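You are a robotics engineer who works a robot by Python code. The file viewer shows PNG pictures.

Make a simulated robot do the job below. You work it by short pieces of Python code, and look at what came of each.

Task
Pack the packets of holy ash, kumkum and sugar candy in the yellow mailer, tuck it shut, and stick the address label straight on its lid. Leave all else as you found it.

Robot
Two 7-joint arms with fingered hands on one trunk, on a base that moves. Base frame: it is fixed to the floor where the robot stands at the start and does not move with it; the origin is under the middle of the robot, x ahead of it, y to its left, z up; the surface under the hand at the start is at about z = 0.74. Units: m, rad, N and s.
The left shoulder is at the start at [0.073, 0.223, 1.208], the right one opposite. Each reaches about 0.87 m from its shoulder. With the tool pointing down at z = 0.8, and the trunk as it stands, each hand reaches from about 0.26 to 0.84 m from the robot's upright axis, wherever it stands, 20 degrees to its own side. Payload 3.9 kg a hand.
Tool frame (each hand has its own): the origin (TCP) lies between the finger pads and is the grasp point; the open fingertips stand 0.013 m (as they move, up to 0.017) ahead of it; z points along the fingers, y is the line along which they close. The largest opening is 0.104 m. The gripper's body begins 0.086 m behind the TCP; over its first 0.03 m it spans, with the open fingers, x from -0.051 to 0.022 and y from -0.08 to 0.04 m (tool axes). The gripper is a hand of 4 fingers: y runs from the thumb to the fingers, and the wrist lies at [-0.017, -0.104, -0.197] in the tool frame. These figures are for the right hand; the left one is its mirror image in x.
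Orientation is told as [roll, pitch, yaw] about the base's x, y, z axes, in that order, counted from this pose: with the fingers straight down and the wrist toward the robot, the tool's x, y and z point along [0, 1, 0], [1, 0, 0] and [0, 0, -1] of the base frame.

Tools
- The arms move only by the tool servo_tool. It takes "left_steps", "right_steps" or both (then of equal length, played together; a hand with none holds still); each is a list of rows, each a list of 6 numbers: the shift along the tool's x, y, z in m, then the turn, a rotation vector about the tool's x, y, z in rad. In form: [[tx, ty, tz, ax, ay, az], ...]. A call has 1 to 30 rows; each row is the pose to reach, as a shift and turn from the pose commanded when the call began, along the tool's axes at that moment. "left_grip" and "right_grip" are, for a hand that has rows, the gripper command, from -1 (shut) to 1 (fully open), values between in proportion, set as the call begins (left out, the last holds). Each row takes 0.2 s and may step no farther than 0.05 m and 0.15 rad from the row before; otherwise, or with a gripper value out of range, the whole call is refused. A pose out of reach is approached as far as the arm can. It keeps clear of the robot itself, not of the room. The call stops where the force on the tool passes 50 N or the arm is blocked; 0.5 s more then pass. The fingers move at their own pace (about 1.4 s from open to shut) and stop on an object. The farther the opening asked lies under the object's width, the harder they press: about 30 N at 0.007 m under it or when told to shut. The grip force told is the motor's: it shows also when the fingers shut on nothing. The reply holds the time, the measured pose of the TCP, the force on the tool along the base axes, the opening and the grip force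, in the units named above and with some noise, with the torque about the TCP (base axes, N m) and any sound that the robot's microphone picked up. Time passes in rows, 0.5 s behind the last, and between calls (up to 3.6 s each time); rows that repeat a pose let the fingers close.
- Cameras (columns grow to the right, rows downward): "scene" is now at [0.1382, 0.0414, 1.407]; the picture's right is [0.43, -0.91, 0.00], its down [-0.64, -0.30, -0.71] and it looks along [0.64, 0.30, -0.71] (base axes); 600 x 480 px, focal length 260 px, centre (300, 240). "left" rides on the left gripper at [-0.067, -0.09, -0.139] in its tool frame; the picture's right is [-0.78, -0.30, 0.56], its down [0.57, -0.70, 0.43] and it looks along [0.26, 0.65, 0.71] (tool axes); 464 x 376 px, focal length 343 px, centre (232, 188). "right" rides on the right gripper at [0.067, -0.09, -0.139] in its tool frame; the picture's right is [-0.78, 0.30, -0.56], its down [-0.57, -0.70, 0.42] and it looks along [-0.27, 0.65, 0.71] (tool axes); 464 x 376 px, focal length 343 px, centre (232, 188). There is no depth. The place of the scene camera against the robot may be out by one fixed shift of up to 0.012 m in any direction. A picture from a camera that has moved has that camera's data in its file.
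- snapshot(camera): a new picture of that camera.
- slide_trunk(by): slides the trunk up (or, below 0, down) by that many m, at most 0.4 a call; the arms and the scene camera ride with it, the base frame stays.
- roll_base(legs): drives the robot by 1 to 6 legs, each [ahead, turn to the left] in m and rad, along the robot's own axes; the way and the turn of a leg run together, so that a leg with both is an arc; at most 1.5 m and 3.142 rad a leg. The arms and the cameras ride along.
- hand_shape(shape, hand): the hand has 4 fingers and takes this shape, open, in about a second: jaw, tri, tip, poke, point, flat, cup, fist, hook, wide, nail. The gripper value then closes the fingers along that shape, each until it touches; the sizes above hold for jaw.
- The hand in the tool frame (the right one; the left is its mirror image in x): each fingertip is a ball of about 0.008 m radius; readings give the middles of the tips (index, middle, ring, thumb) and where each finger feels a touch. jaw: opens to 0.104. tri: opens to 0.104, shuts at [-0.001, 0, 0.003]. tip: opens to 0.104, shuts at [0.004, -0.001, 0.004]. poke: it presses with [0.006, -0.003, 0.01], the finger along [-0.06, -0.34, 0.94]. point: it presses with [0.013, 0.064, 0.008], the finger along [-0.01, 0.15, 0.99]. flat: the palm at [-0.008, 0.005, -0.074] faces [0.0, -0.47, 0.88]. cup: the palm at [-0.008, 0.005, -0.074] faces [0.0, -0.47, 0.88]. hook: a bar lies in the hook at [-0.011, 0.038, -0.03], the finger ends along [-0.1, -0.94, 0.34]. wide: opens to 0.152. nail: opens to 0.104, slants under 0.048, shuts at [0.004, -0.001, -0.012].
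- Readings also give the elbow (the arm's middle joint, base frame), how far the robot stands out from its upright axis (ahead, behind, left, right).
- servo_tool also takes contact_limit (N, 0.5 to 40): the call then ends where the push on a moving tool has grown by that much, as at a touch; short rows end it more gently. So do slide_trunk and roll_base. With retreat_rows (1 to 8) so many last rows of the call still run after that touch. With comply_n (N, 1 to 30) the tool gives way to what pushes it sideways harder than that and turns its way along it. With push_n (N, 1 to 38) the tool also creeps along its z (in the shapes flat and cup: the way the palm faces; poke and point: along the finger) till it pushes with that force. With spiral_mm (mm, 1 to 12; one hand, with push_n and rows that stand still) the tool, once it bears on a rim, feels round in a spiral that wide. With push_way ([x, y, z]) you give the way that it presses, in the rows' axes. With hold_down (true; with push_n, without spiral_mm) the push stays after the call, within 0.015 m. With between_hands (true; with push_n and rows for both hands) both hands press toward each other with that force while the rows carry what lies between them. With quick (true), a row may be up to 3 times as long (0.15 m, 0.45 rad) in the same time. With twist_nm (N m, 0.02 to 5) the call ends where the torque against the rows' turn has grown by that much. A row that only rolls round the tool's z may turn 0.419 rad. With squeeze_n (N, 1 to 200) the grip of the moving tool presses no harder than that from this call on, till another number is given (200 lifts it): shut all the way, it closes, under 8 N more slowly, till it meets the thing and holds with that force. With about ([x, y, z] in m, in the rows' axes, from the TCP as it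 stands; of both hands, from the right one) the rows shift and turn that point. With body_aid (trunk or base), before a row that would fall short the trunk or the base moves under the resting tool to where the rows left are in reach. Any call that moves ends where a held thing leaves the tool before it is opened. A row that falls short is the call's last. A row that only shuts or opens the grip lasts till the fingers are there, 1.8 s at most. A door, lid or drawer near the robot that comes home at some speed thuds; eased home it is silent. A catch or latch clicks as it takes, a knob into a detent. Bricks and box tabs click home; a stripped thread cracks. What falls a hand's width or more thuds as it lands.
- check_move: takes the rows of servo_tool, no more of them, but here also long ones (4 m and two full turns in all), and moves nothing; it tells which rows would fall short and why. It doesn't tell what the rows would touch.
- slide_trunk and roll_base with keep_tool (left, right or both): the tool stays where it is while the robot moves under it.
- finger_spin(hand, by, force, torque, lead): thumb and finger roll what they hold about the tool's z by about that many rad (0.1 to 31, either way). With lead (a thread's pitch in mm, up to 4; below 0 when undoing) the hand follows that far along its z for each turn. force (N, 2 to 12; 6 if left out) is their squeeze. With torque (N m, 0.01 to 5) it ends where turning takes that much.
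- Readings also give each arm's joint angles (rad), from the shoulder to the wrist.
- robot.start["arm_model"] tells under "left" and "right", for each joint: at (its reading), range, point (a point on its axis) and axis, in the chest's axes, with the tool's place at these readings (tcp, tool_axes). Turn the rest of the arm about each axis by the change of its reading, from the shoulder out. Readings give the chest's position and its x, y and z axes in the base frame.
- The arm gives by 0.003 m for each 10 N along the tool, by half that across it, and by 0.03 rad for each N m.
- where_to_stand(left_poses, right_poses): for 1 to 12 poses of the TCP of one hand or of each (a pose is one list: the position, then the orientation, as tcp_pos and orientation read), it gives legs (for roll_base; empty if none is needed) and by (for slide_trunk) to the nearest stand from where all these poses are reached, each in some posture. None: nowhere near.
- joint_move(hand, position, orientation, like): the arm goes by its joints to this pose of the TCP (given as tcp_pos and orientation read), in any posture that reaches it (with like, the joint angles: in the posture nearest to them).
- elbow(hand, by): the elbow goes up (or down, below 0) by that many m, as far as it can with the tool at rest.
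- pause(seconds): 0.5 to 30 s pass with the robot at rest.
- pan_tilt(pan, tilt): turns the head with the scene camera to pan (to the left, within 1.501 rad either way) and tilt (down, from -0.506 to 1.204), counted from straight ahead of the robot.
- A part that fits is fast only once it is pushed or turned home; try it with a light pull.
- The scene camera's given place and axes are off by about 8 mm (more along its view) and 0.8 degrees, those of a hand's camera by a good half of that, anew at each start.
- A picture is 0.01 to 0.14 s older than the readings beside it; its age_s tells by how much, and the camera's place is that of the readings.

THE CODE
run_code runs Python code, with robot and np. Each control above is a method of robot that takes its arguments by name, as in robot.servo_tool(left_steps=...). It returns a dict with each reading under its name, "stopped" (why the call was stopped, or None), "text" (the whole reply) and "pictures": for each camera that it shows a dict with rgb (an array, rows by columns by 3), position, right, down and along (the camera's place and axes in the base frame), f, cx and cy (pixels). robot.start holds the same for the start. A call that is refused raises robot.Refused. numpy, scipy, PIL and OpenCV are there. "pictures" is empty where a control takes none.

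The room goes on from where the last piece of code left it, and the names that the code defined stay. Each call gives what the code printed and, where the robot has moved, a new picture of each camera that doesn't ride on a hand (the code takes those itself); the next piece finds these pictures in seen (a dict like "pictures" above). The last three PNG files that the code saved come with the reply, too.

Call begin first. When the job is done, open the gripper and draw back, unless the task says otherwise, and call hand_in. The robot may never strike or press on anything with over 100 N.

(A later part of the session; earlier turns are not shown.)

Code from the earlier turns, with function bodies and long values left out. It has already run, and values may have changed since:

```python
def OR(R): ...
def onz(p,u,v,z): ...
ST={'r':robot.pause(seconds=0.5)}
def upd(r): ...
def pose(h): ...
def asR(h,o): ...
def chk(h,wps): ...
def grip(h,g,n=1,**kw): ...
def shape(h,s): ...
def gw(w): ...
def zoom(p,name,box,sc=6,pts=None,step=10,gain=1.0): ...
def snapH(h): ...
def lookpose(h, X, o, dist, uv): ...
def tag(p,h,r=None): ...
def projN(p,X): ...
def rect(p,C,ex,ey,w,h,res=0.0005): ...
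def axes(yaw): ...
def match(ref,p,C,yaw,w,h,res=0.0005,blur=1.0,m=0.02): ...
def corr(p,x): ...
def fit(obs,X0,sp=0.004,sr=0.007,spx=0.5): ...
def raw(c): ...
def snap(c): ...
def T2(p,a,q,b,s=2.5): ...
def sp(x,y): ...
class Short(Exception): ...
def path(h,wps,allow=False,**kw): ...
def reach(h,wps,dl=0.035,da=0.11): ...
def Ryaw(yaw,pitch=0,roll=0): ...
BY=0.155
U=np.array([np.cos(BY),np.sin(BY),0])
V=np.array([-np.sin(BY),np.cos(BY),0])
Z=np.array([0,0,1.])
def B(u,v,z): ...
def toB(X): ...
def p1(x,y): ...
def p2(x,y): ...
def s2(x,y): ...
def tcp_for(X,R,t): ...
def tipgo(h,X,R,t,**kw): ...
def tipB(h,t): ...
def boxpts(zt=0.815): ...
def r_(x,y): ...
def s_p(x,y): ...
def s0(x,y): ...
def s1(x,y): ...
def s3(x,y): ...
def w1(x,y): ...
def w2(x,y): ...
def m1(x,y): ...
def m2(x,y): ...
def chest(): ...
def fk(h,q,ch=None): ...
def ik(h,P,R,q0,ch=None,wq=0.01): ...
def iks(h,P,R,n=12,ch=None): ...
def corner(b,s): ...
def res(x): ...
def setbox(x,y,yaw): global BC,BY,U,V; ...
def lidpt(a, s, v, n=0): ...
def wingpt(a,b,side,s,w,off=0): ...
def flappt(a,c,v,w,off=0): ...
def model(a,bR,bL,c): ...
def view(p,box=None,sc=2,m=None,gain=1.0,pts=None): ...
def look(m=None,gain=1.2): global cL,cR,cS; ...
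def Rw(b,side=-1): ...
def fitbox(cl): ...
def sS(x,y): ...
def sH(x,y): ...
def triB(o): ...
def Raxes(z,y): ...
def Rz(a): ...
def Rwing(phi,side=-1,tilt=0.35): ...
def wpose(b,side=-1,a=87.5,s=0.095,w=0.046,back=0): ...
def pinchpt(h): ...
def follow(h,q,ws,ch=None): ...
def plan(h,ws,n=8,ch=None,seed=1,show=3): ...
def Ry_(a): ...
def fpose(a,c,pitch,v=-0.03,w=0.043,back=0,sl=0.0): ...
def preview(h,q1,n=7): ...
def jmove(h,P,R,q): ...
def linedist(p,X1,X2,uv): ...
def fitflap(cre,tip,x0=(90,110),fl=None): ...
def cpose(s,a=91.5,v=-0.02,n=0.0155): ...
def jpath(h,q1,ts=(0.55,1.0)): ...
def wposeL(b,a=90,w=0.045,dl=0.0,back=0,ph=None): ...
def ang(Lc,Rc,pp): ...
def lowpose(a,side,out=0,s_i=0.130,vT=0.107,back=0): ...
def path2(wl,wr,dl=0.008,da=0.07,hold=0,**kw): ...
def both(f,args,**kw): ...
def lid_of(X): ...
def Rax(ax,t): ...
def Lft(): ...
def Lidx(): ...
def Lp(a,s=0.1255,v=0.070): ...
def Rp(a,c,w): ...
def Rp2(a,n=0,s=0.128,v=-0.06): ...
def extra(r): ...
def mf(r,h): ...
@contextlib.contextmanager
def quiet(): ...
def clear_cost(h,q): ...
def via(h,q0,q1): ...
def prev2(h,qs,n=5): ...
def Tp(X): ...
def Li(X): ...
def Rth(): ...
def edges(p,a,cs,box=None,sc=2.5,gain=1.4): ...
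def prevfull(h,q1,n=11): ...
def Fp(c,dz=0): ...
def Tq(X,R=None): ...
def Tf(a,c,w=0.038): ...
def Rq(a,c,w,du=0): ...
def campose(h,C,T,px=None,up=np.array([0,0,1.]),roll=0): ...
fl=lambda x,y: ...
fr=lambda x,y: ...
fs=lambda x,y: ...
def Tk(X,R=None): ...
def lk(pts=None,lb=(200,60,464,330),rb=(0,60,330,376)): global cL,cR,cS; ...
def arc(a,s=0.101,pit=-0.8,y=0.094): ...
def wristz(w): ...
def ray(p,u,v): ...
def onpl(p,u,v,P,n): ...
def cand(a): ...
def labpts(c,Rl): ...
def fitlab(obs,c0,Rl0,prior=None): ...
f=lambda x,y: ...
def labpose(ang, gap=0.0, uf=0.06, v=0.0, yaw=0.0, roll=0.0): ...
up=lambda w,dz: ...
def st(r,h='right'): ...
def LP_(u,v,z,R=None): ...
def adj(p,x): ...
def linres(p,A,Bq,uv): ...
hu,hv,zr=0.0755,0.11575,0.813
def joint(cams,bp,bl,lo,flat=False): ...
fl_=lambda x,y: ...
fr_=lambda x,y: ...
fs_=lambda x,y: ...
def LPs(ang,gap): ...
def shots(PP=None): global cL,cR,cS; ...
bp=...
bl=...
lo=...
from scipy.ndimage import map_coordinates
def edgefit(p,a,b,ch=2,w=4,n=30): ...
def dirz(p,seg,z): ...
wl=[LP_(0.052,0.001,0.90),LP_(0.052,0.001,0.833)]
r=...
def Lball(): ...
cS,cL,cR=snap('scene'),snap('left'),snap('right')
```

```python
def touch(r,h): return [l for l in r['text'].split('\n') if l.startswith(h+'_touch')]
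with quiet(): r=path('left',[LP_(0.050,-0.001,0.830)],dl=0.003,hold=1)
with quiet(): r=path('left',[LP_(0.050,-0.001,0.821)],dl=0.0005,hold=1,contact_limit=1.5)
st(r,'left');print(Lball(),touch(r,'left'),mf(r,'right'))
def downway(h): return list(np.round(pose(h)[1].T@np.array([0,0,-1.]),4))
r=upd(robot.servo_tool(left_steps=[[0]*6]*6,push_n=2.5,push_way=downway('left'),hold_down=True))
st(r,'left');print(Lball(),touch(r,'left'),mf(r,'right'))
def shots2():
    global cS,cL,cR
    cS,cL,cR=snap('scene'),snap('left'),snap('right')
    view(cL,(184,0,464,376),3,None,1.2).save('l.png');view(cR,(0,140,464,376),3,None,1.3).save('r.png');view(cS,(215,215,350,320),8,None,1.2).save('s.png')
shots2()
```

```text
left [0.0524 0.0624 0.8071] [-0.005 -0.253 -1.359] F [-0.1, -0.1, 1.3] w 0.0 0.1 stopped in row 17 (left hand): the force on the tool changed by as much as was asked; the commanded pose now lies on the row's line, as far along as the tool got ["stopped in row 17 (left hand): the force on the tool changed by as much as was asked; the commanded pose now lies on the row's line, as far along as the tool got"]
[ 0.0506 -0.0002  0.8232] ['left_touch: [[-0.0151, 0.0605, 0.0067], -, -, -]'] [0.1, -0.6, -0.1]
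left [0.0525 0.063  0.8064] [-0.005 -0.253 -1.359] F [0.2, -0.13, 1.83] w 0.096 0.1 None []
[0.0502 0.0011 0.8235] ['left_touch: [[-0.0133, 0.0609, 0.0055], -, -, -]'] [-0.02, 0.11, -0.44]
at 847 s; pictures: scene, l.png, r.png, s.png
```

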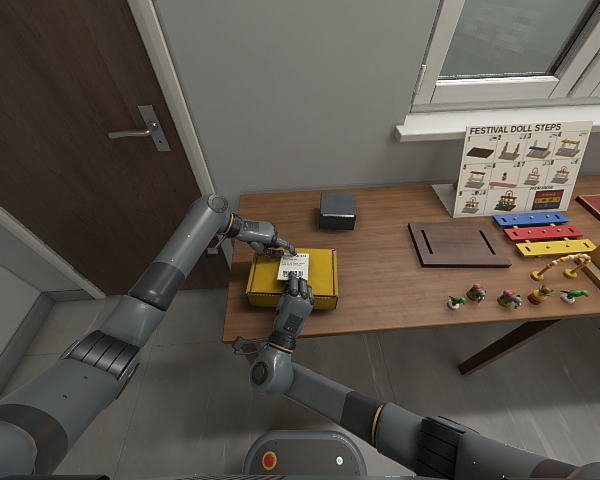

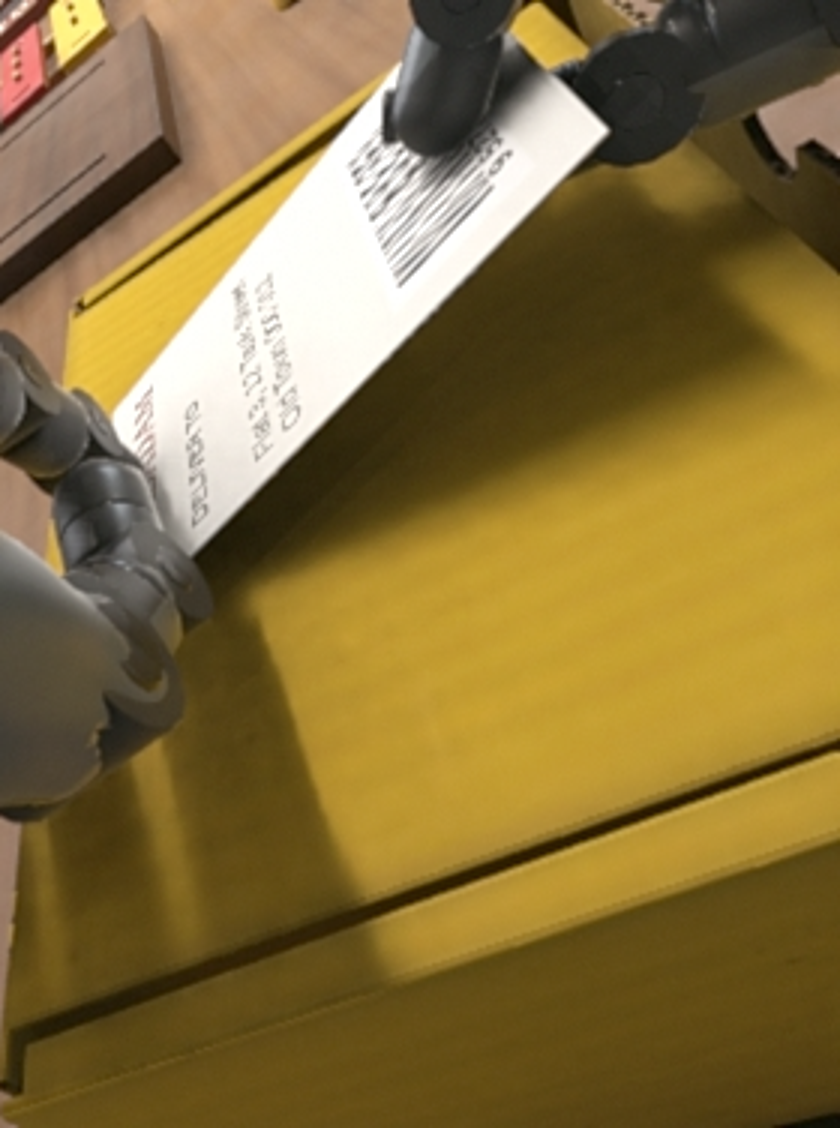

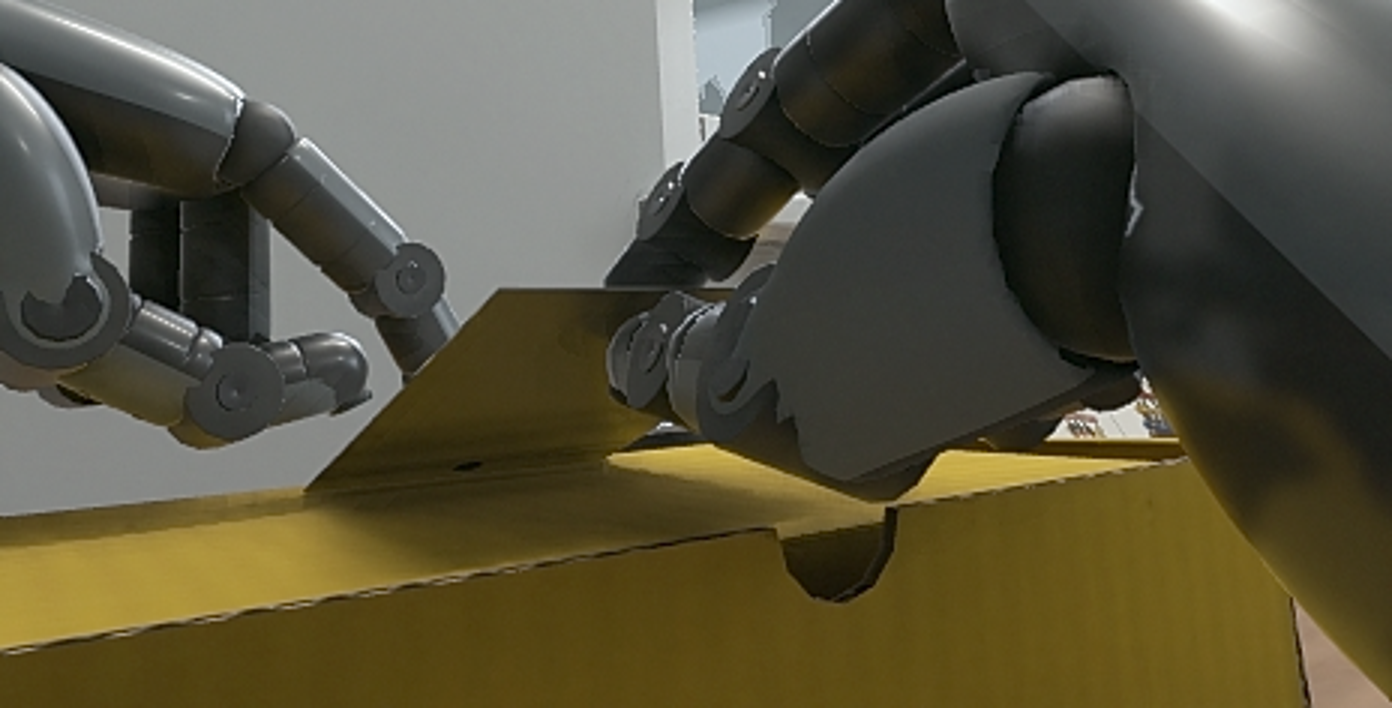

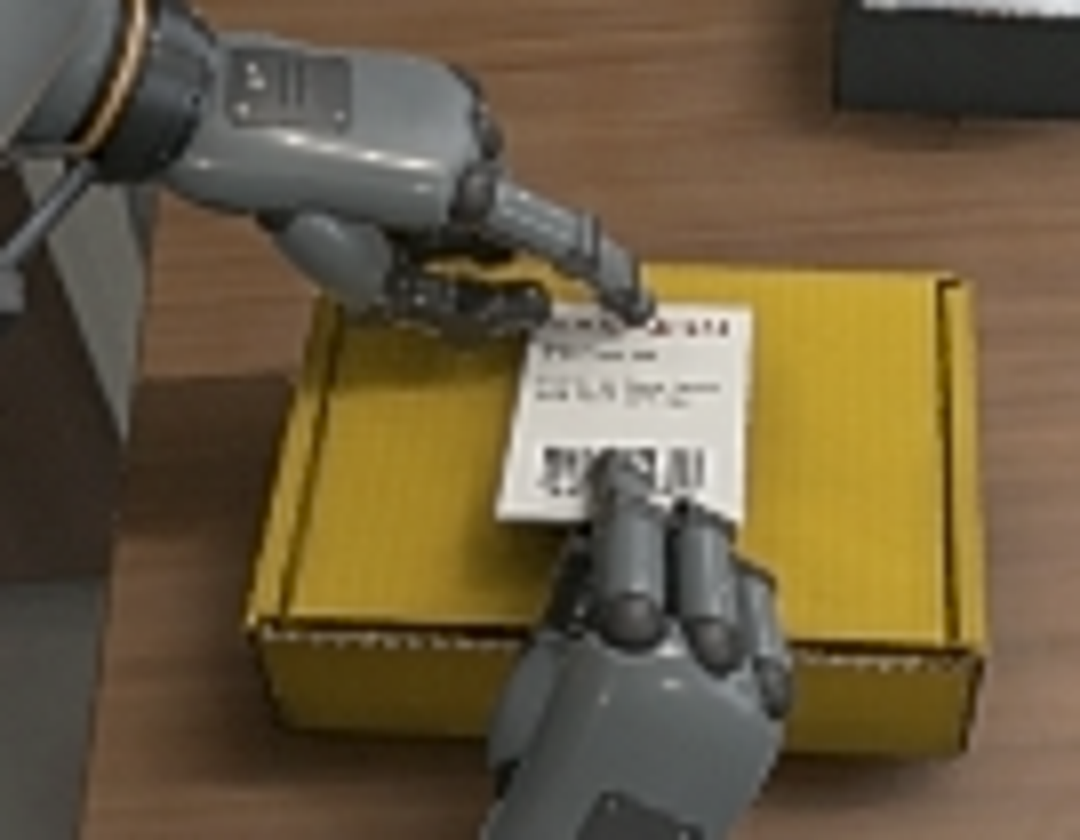

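```python
cL0=cL
th0=Rth();print(toB(th0))
with quiet(): r=grip('right',gw(0.005),3)
print(toB(Rth()),r['right_fingertips'],touch(r,'right'),touch(r,'left'),mf(r,'left'),extra(r))
shots2()
def leftedge(c,a=(205,545),b=(595,143)):
    sg=edgefit(c,np.array([184+a[0]/3,a[1]/3]),np.array([184+b[0]/3,b[1]/3]),w=6);return np.round(sg[0],2),np.round(sg[1],2),round(sg[2],2)
print(leftedge(cL0),leftedge(cL))
```

```text
[-0.0417  0.0016  0.835 ]
[-0.0415  0.0039  0.8335] [[0.0069, 0.0066, 0.0036], [-0.0115, -0.0032, -0.0542], [-0.0299, -0.0061, -0.0602], [0.0012, -0.0088, 0.0025]] [] ['left_touch: [[-0.0138, 0.0612, 0.0051], -, -, -]'] [0.28, -0.02, 2.72] []
(array([252.11, 181.45]), array([382.76,  48.08]), np.float64(0.05)) (array([252.31, 181.63]), array([383.73,  49.03]), np.float64(0.05))
at 848 s; pictures: scene, l.png, r.png, s.png
```

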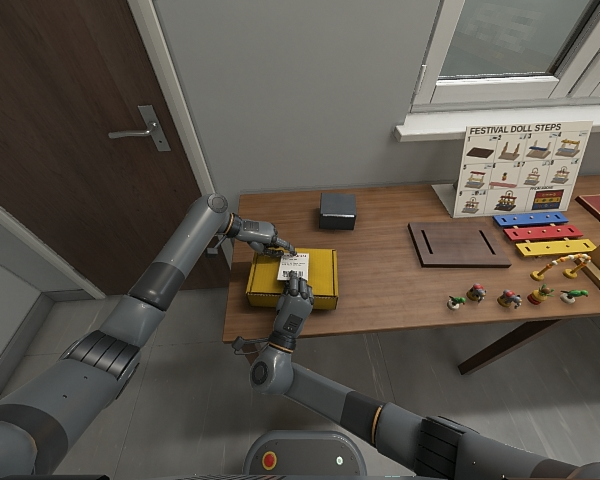

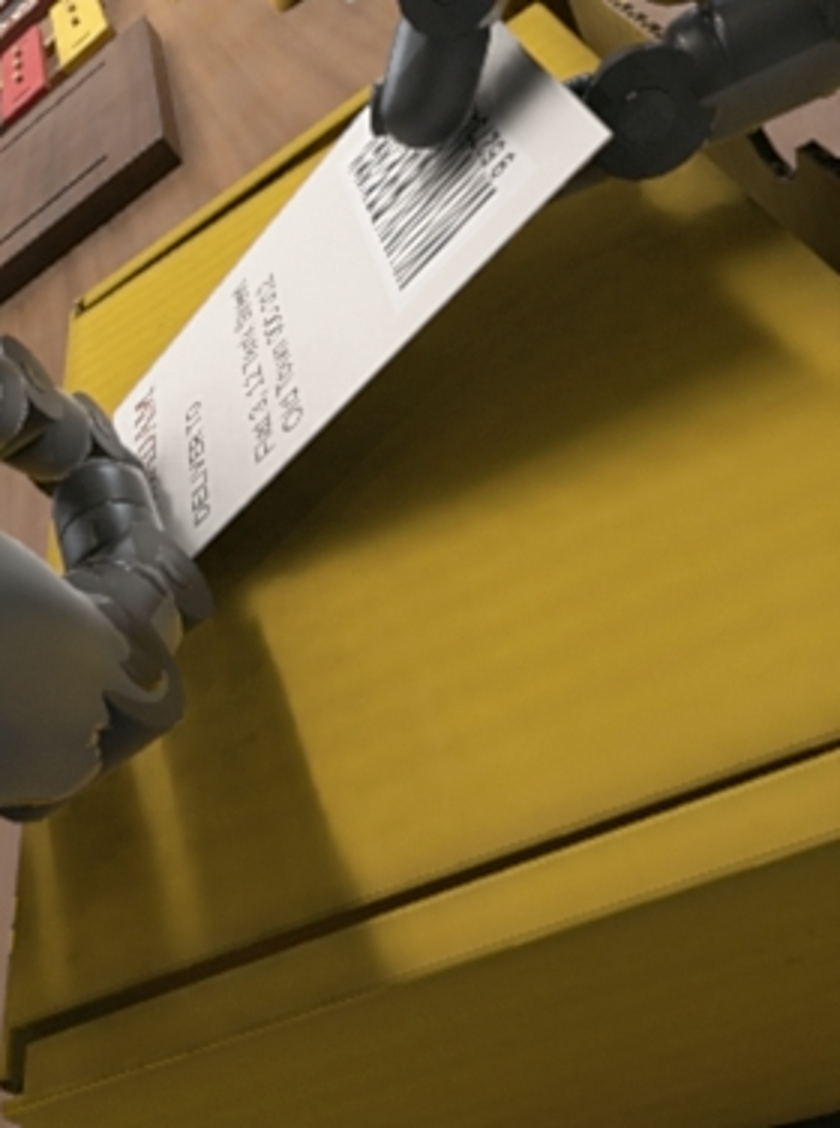

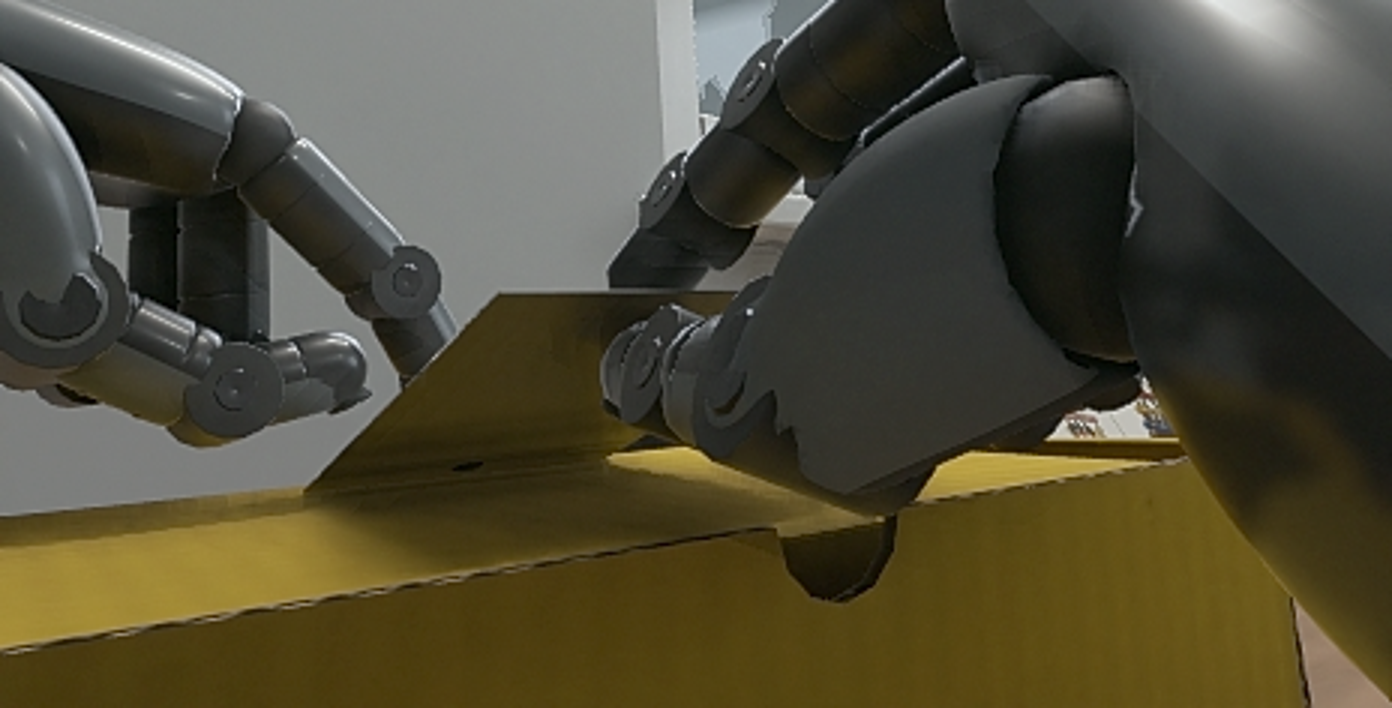

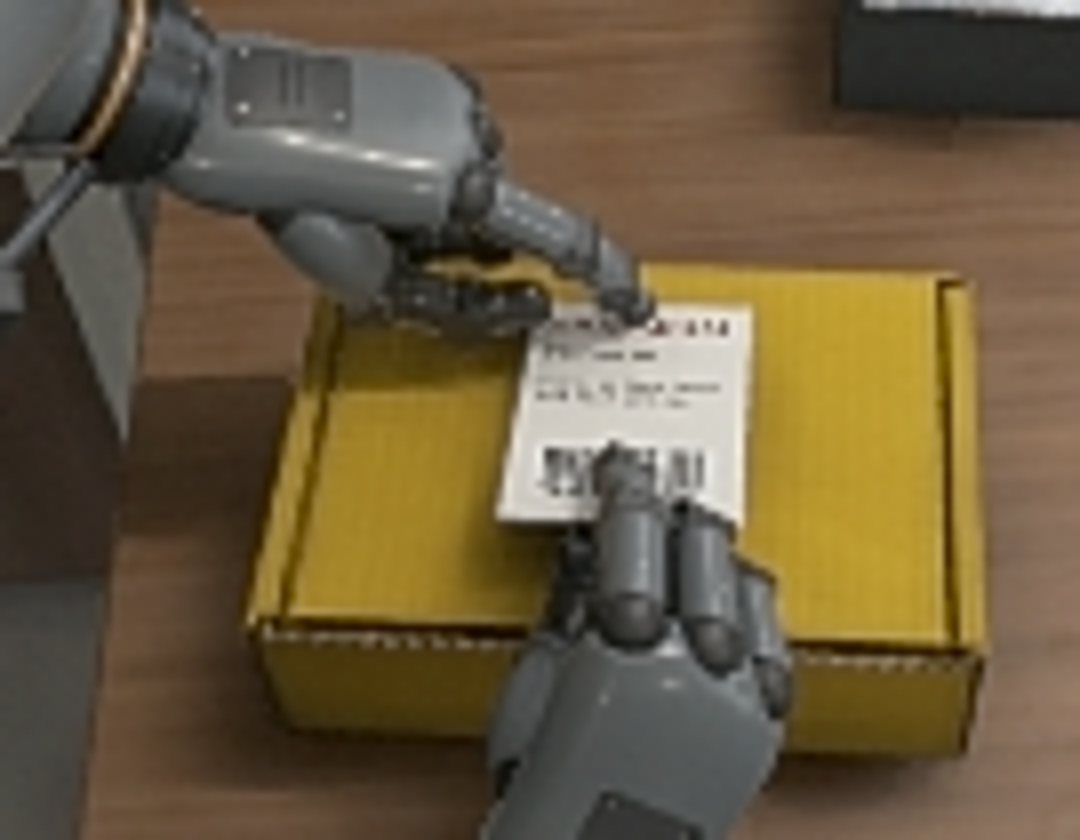

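```python
p,R=pose('right')
ws=[(p-U*0.010,R),(p-U*0.018-Z*0.002,R),(p-U*0.028-Z*0.004,R)]
if reach('right',ws):
    with quiet(): r=path('right',ws,dl=0.001,hold=3,contact_limit=3)
    st(r);print(toB(Rth()),touch(r,'right'),touch(r,'left'),mf(r,'left'),Lball())
shots2()
```

```text
right every row is in reach
right [-0.0696 -0.0038  0.8376] [ 1.205 -0.946 -1.192] F [-0.21, 0.14, -0.05] w 0.0068 0.1 None []
[-0.0694  0.0024  0.829 ] [] ['left_touch: [[-0.0128, 0.0624, 0.005], -, -, -]'] [0.07, -0.14, 1.56] [ 0.0497 -0.0012  0.8196]
at 856 s; pictures: scene, l.png, r.png, s.png
```

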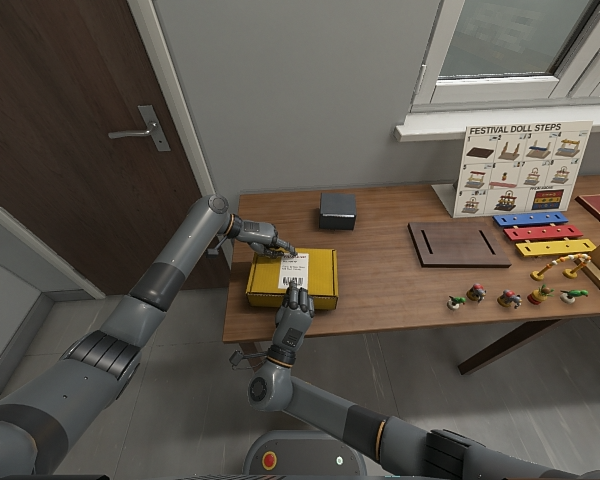

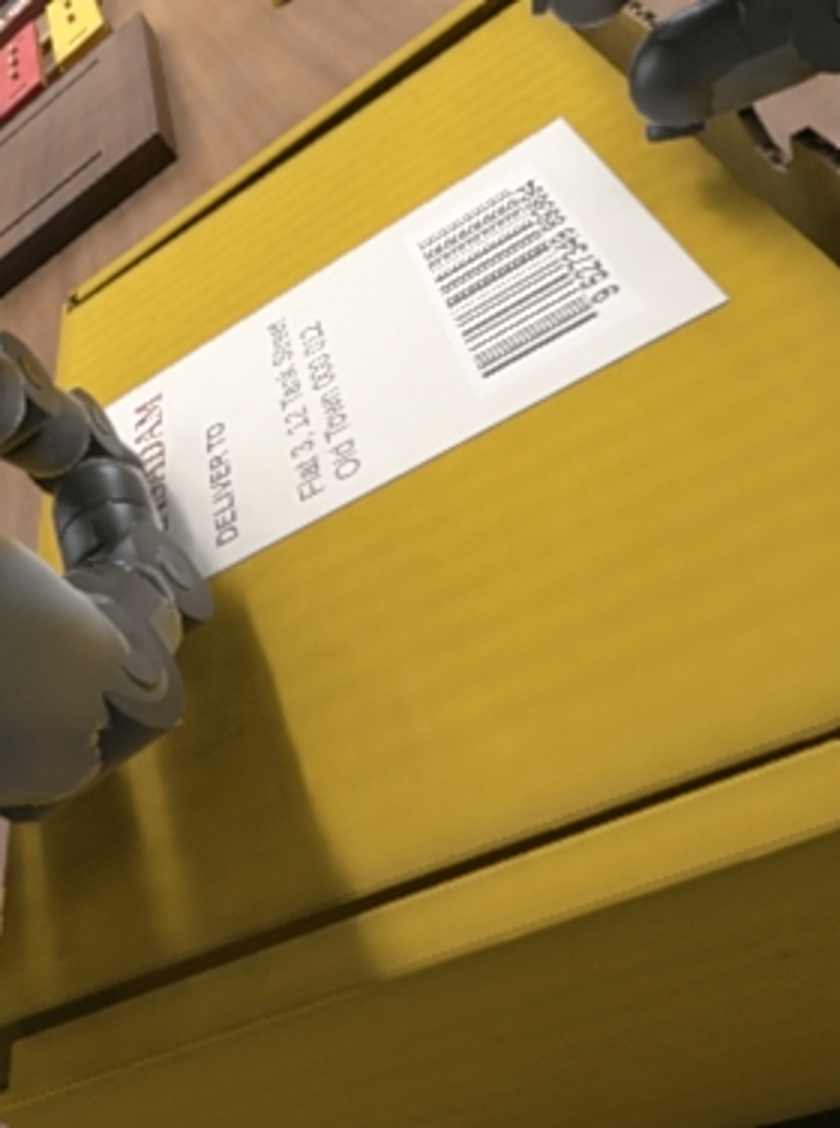

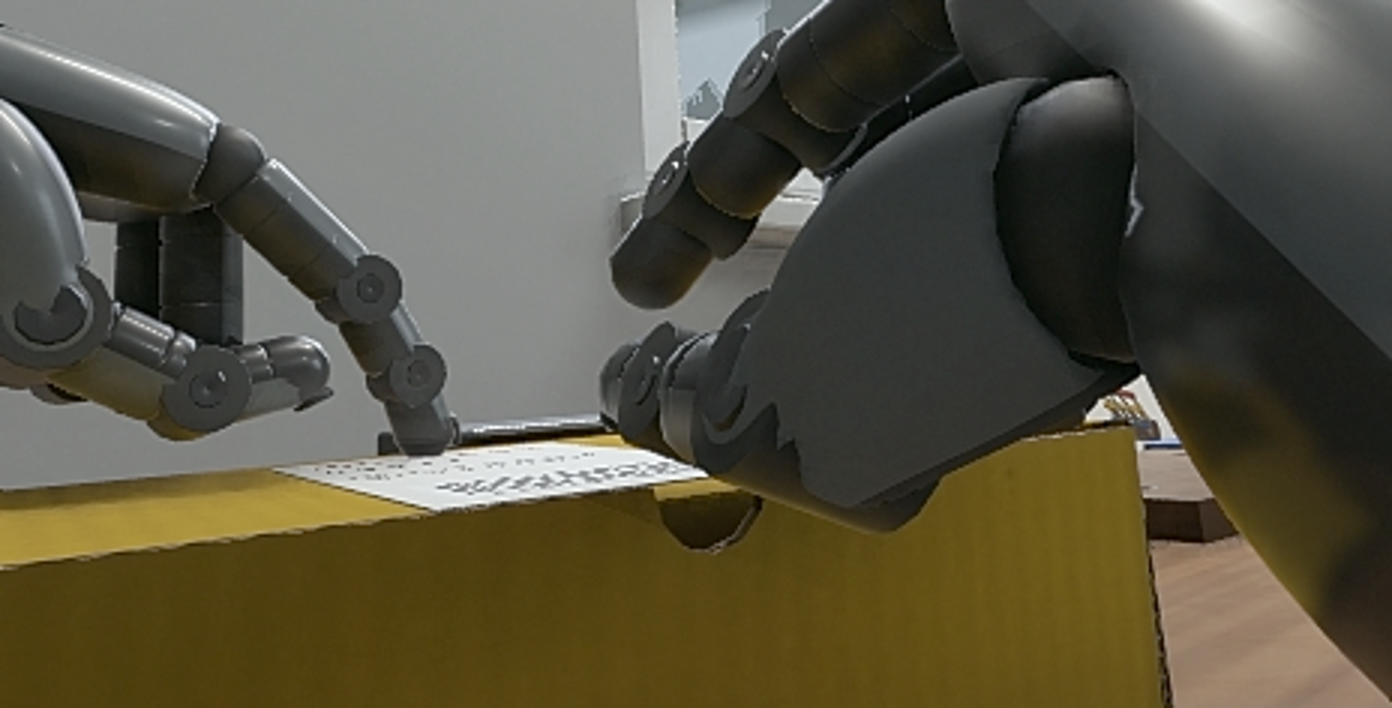

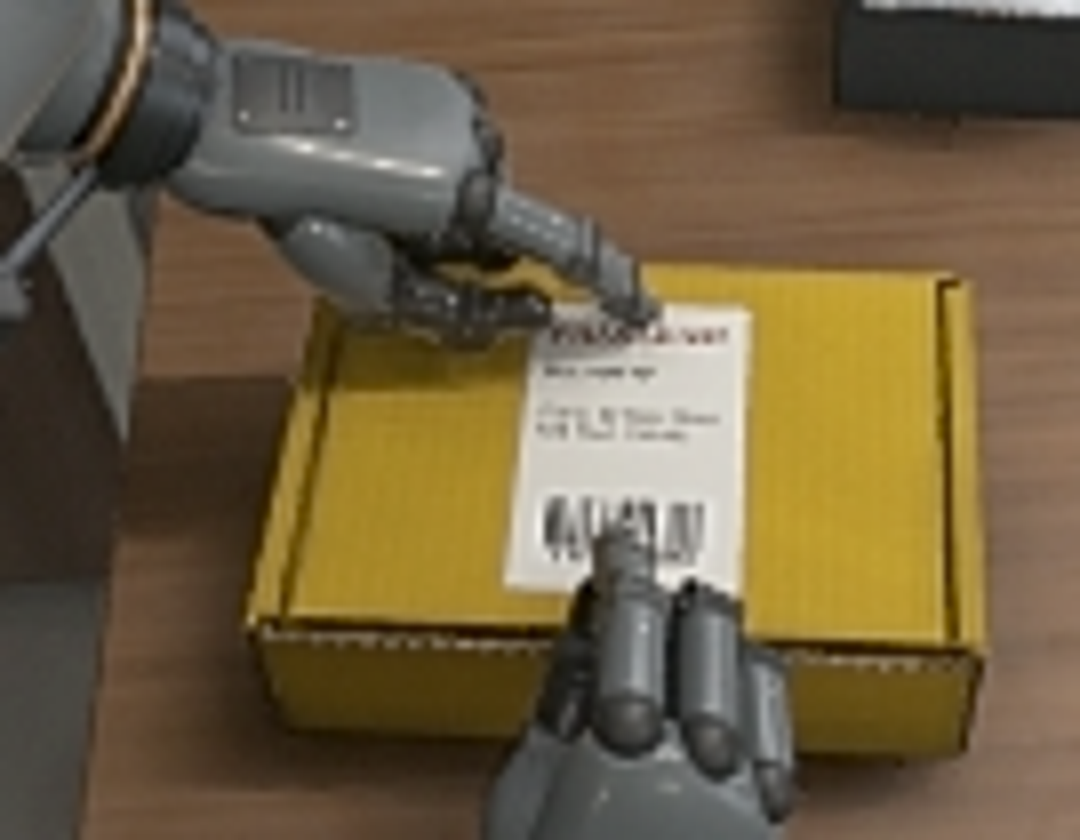

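```python
g3=lambda x,y:np.array([184+x/3,y/3])
def onlid(p,uv,dz=0):
    n=Z-U*0.045;n/=np.linalg.norm(n);return toB(onpl(p,uv[0],uv[1],B(0.0755,0,0.8152+dz),n))
def dirl(p,sg,dz=0):
    A,Bq=onlid(p,sg[0],dz),onlid(p,sg[1],dz);d=Bq-A;return np.round(A,4),np.round(Bq,4),round(float(np.degrees(np.arctan2(d[1],d[0]))),2),round(float(sg[2]),2)
print('label left ',dirl(cL,edgefit(cL,g3(728,298),g3(225,570),w=3)))
print('label right',dirl(cL,edgefit(cL,g3(560,118),g3(120,398),w=3)))
print('label near ',dirl(cL,edgefit(cL,g3(560,118),g3(728,298),w=3)))
print('lid left   ',dirl(cL,edgefit(cL,g3(835,728),g3(400,895),ch=0,w=2)))
print('right rim  ',dirz(cL,edgefit(cL,g3(455,8),g3(75,288),ch=[0,1,-1],w=2),0.813))
p,R=pose('right')
ws=[(p-U*0.015+Z*0.03,R),(p-U*0.02+Z*0.10-V*0.03,R)]
if reach('right',ws):
    with quiet(): r=path('right',ws,dl=0.012,hold=1)
    st(r);print(touch(r,'left'),mf(r,'left'),Lball())
```

```text
label left  (array([-0.0566,  0.0394,  0.8093]), array([0.0283, 0.0416, 0.8131]), 1.51, 0.04)
label right (array([-0.0562, -0.0372,  0.8093]), array([ 0.0514, -0.0331,  0.8141]), 2.2, 0.07)
label near  (array([-0.0564, -0.0371,  0.8093]), array([-0.0567,  0.0391,  0.8093]), 90.19, 0.03)
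lid left    (array([-0.0381,  0.108 ,  0.8101]), array([0.0095, 0.1109, 0.8122]), 3.51, 0.45)
right rim   (array([-0.0544, -0.1122,  0.813 ]), array([ 0.0705, -0.1133,  0.813 ]), np.float64(-0.49), np.float64(0.05))
right every row is in reach
right [-0.0899 -0.0321  0.9369] [ 1.204 -0.946 -1.191] F [0.5, -0.1, 0.3] w 0.0069 0.1 None []
['left_touch: [[-0.0127, 0.0604, 0.0067], -, -, -]'] [1.1, -0.5, 3.1] [ 0.0484 -0.0004  0.8194]
at 858 s; pictures: scene
```

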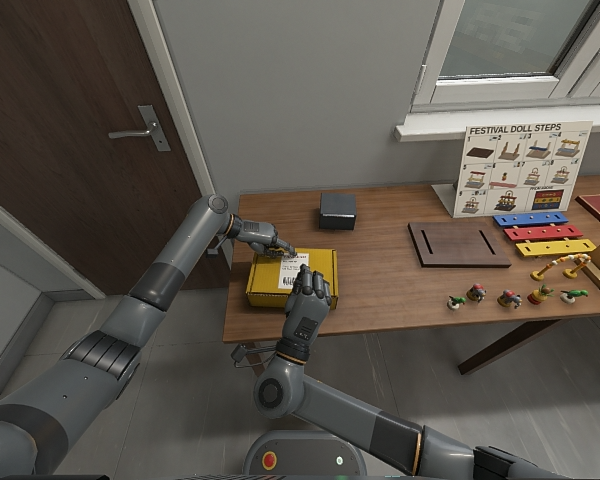

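```python
r=upd(robot.servo_tool(left_steps=[[0]*6]*10,push_n=6,push_way=downway('left'),hold_down=True));st(r,'left');print(Lball(),touch(r,'left'))
Pw,Rw=campose('right',B(-0.06,-0.26,1.03),B(0,0,0.81));print(np.round(toB(Pw),3),np.round(OR(Rw),2))
p,R=pose('right')
ws=[(B(-0.08,-0.14,0.98),Ryaw(BY,-0.7,0)),(Pw,Rw)]
print([np.round(toB(q_),3) for q_ in wristz(ws[-1])])
if reach('right',ws):
    with quiet(): r=path('right',ws,dl=0.02,da=0.08,hold=2)
    st(r);print(touch(r,'left'),mf(r,'left'),Lball(),r['right_elbow'])
look()
```

```text
left [0.0526 0.0623 0.8025] [-0.004 -0.26  -1.36 ] F [-0.2, 0.62, 5.08] w 0.0001 0.1 None []
[0.0505 0.0002 0.8182] ['left_touch: [[-0.0129, 0.0621, 0.0049], -, -, -]']
[ 0.03  -0.144  0.928] [ 0.04 -0.35  1.38]
[array([ 0.017, -0.311,  1.077]), array([-0.06, -0.26,  1.03])]
right every row is in reach
right [ 0.0301 -0.1435  0.9286] [ 0.045 -0.357  1.377] F [0.2, 0.1, 0.3] w 0.0069 0.0 None []
['left_touch: [[-0.0128, 0.0608, 0.0046], -, -, -]'] [0.4, -0.9, 5.3] [ 0.0505 -0.      0.8188] [0.3678, -0.2645, 1.2559]
at 868 s; pictures: scene, s.png, l.png, r.png
```

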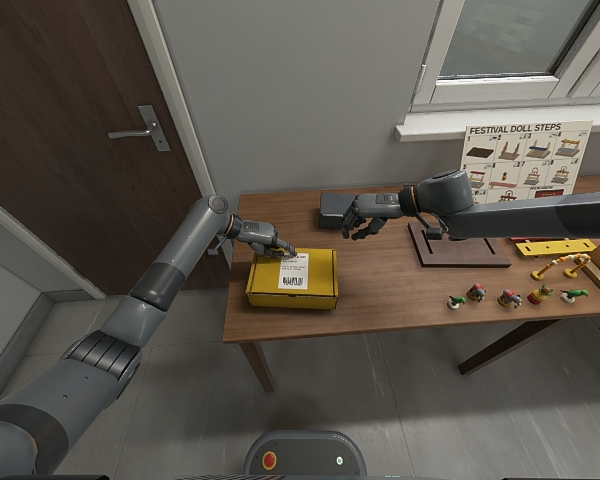

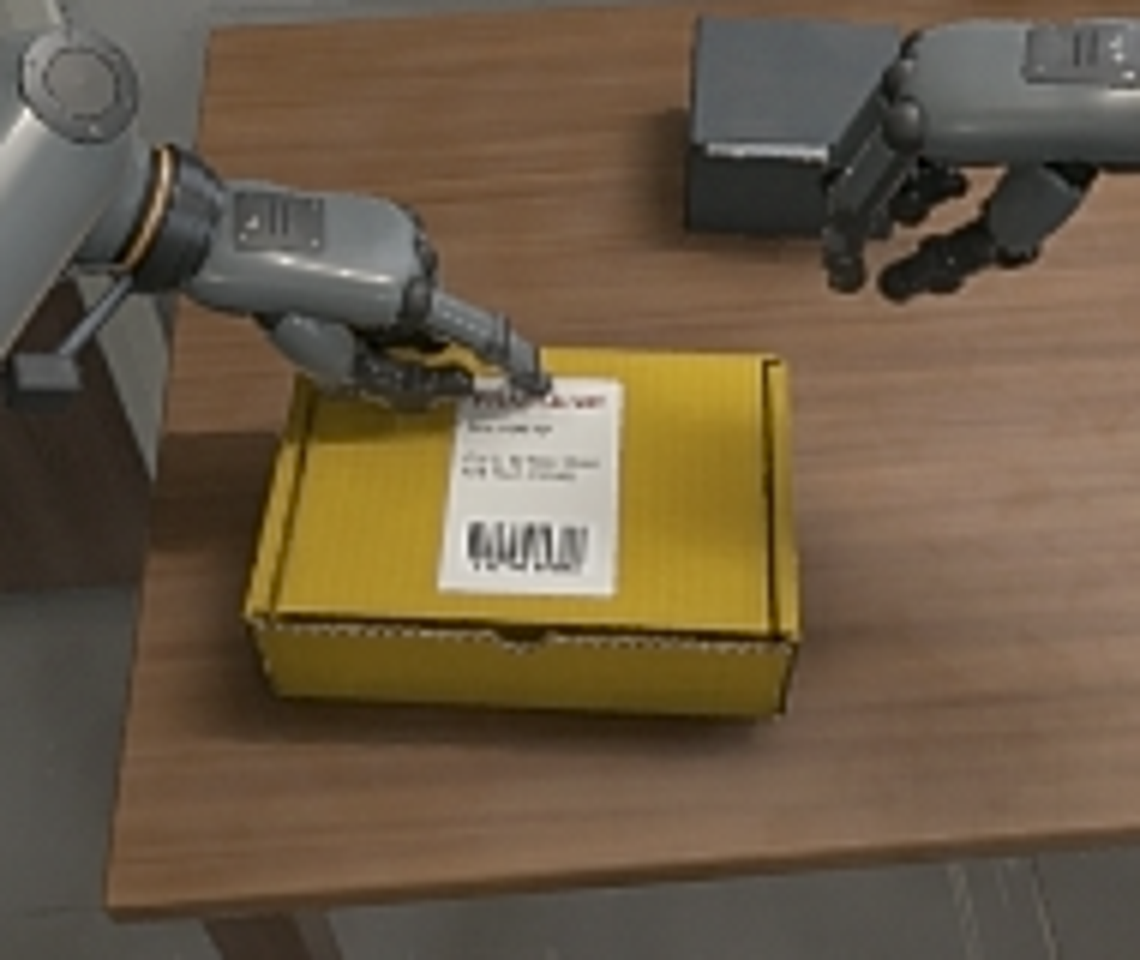

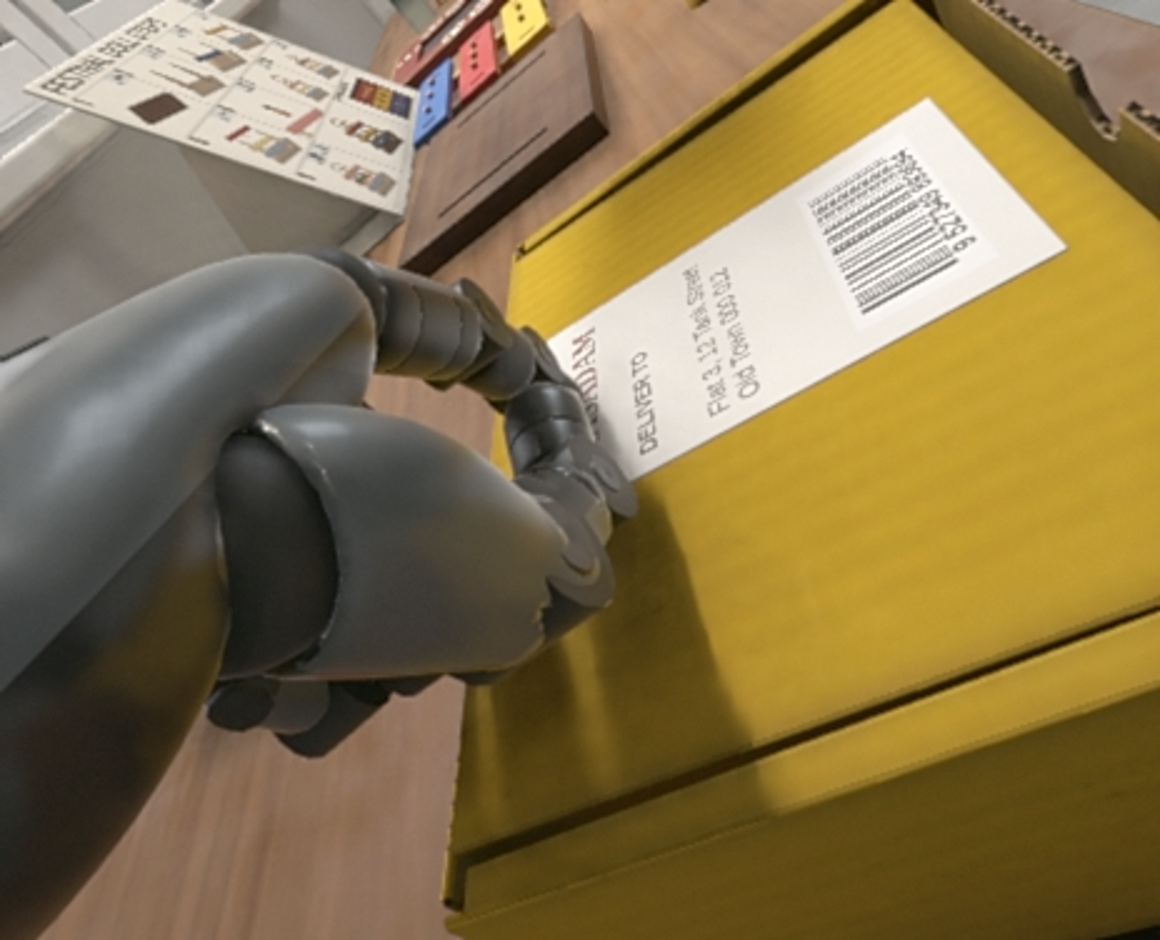

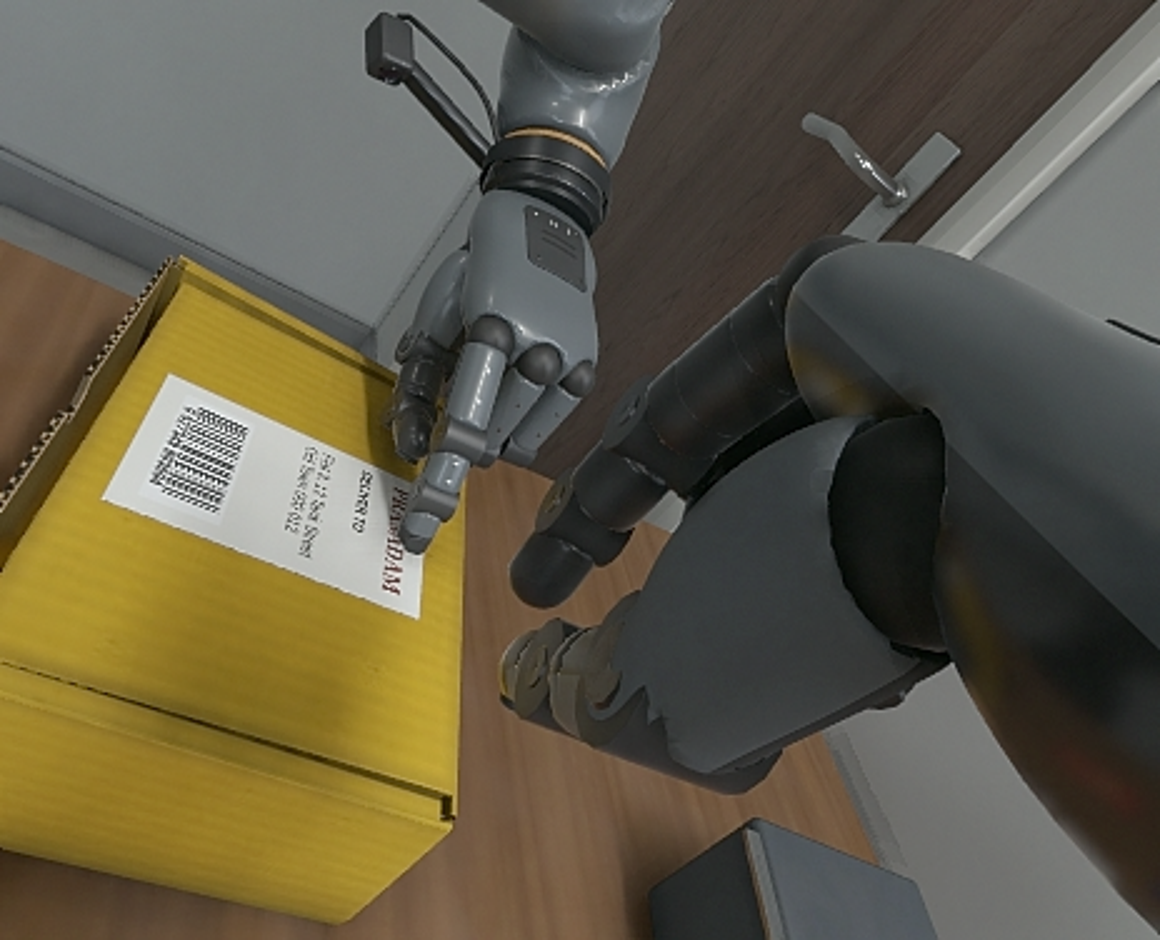

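```python
RLq=Ryaw(BY-1.4,-0.18,0)
def lz(u): return 0.8205+(u-0.05)*0.045
def dab(u,v,F=6,n=8):
    b=Lball()
    ws=[LP_(b[0],b[1],max(b[2],lz(b[0]))+0.008,RLq),LP_(u,v,lz(u)+0.008,RLq),LP_(u,v,lz(u)+0.003,RLq)]
    with quiet():
        r=path('left',ws,dl=0.008,da=0.04);e=extra(r)
        r=path('left',[LP_(u,v,lz(u)-0.006,RLq)],dl=0.001,contact_limit=1.5)
    b1=Lball()
    r=upd(robot.servo_tool(left_steps=[[0]*6]*n,push_n=F,push_way=downway('left')))
    print((u,v),'touch z',round(b1[2],4),'end',np.round(Lball(),4),mf(r,'left'),touch(r,'left'),e,extra(r))
    return r
reach('left',[LP_(0.002,0,0.83,RLq),LP_(-0.045,0.028,0.82,RLq),LP_(-0.045,-0.028,0.82,RLq),LP_(0.048,-0.028,0.82,RLq)])
r=dab(0.002,0,8,14)
look()
```

```text
left every row is in reach
(0.002, 0) touch z 0.8188 end [0.0008 0.0027 0.8181] [-0.37, 1.01, 6.91] ['left_touch: [[-0.013, 0.062, 0.0049], -, -, -]'] [] []
at 874 s; pictures: scene, s.png, l.png, r.png
```

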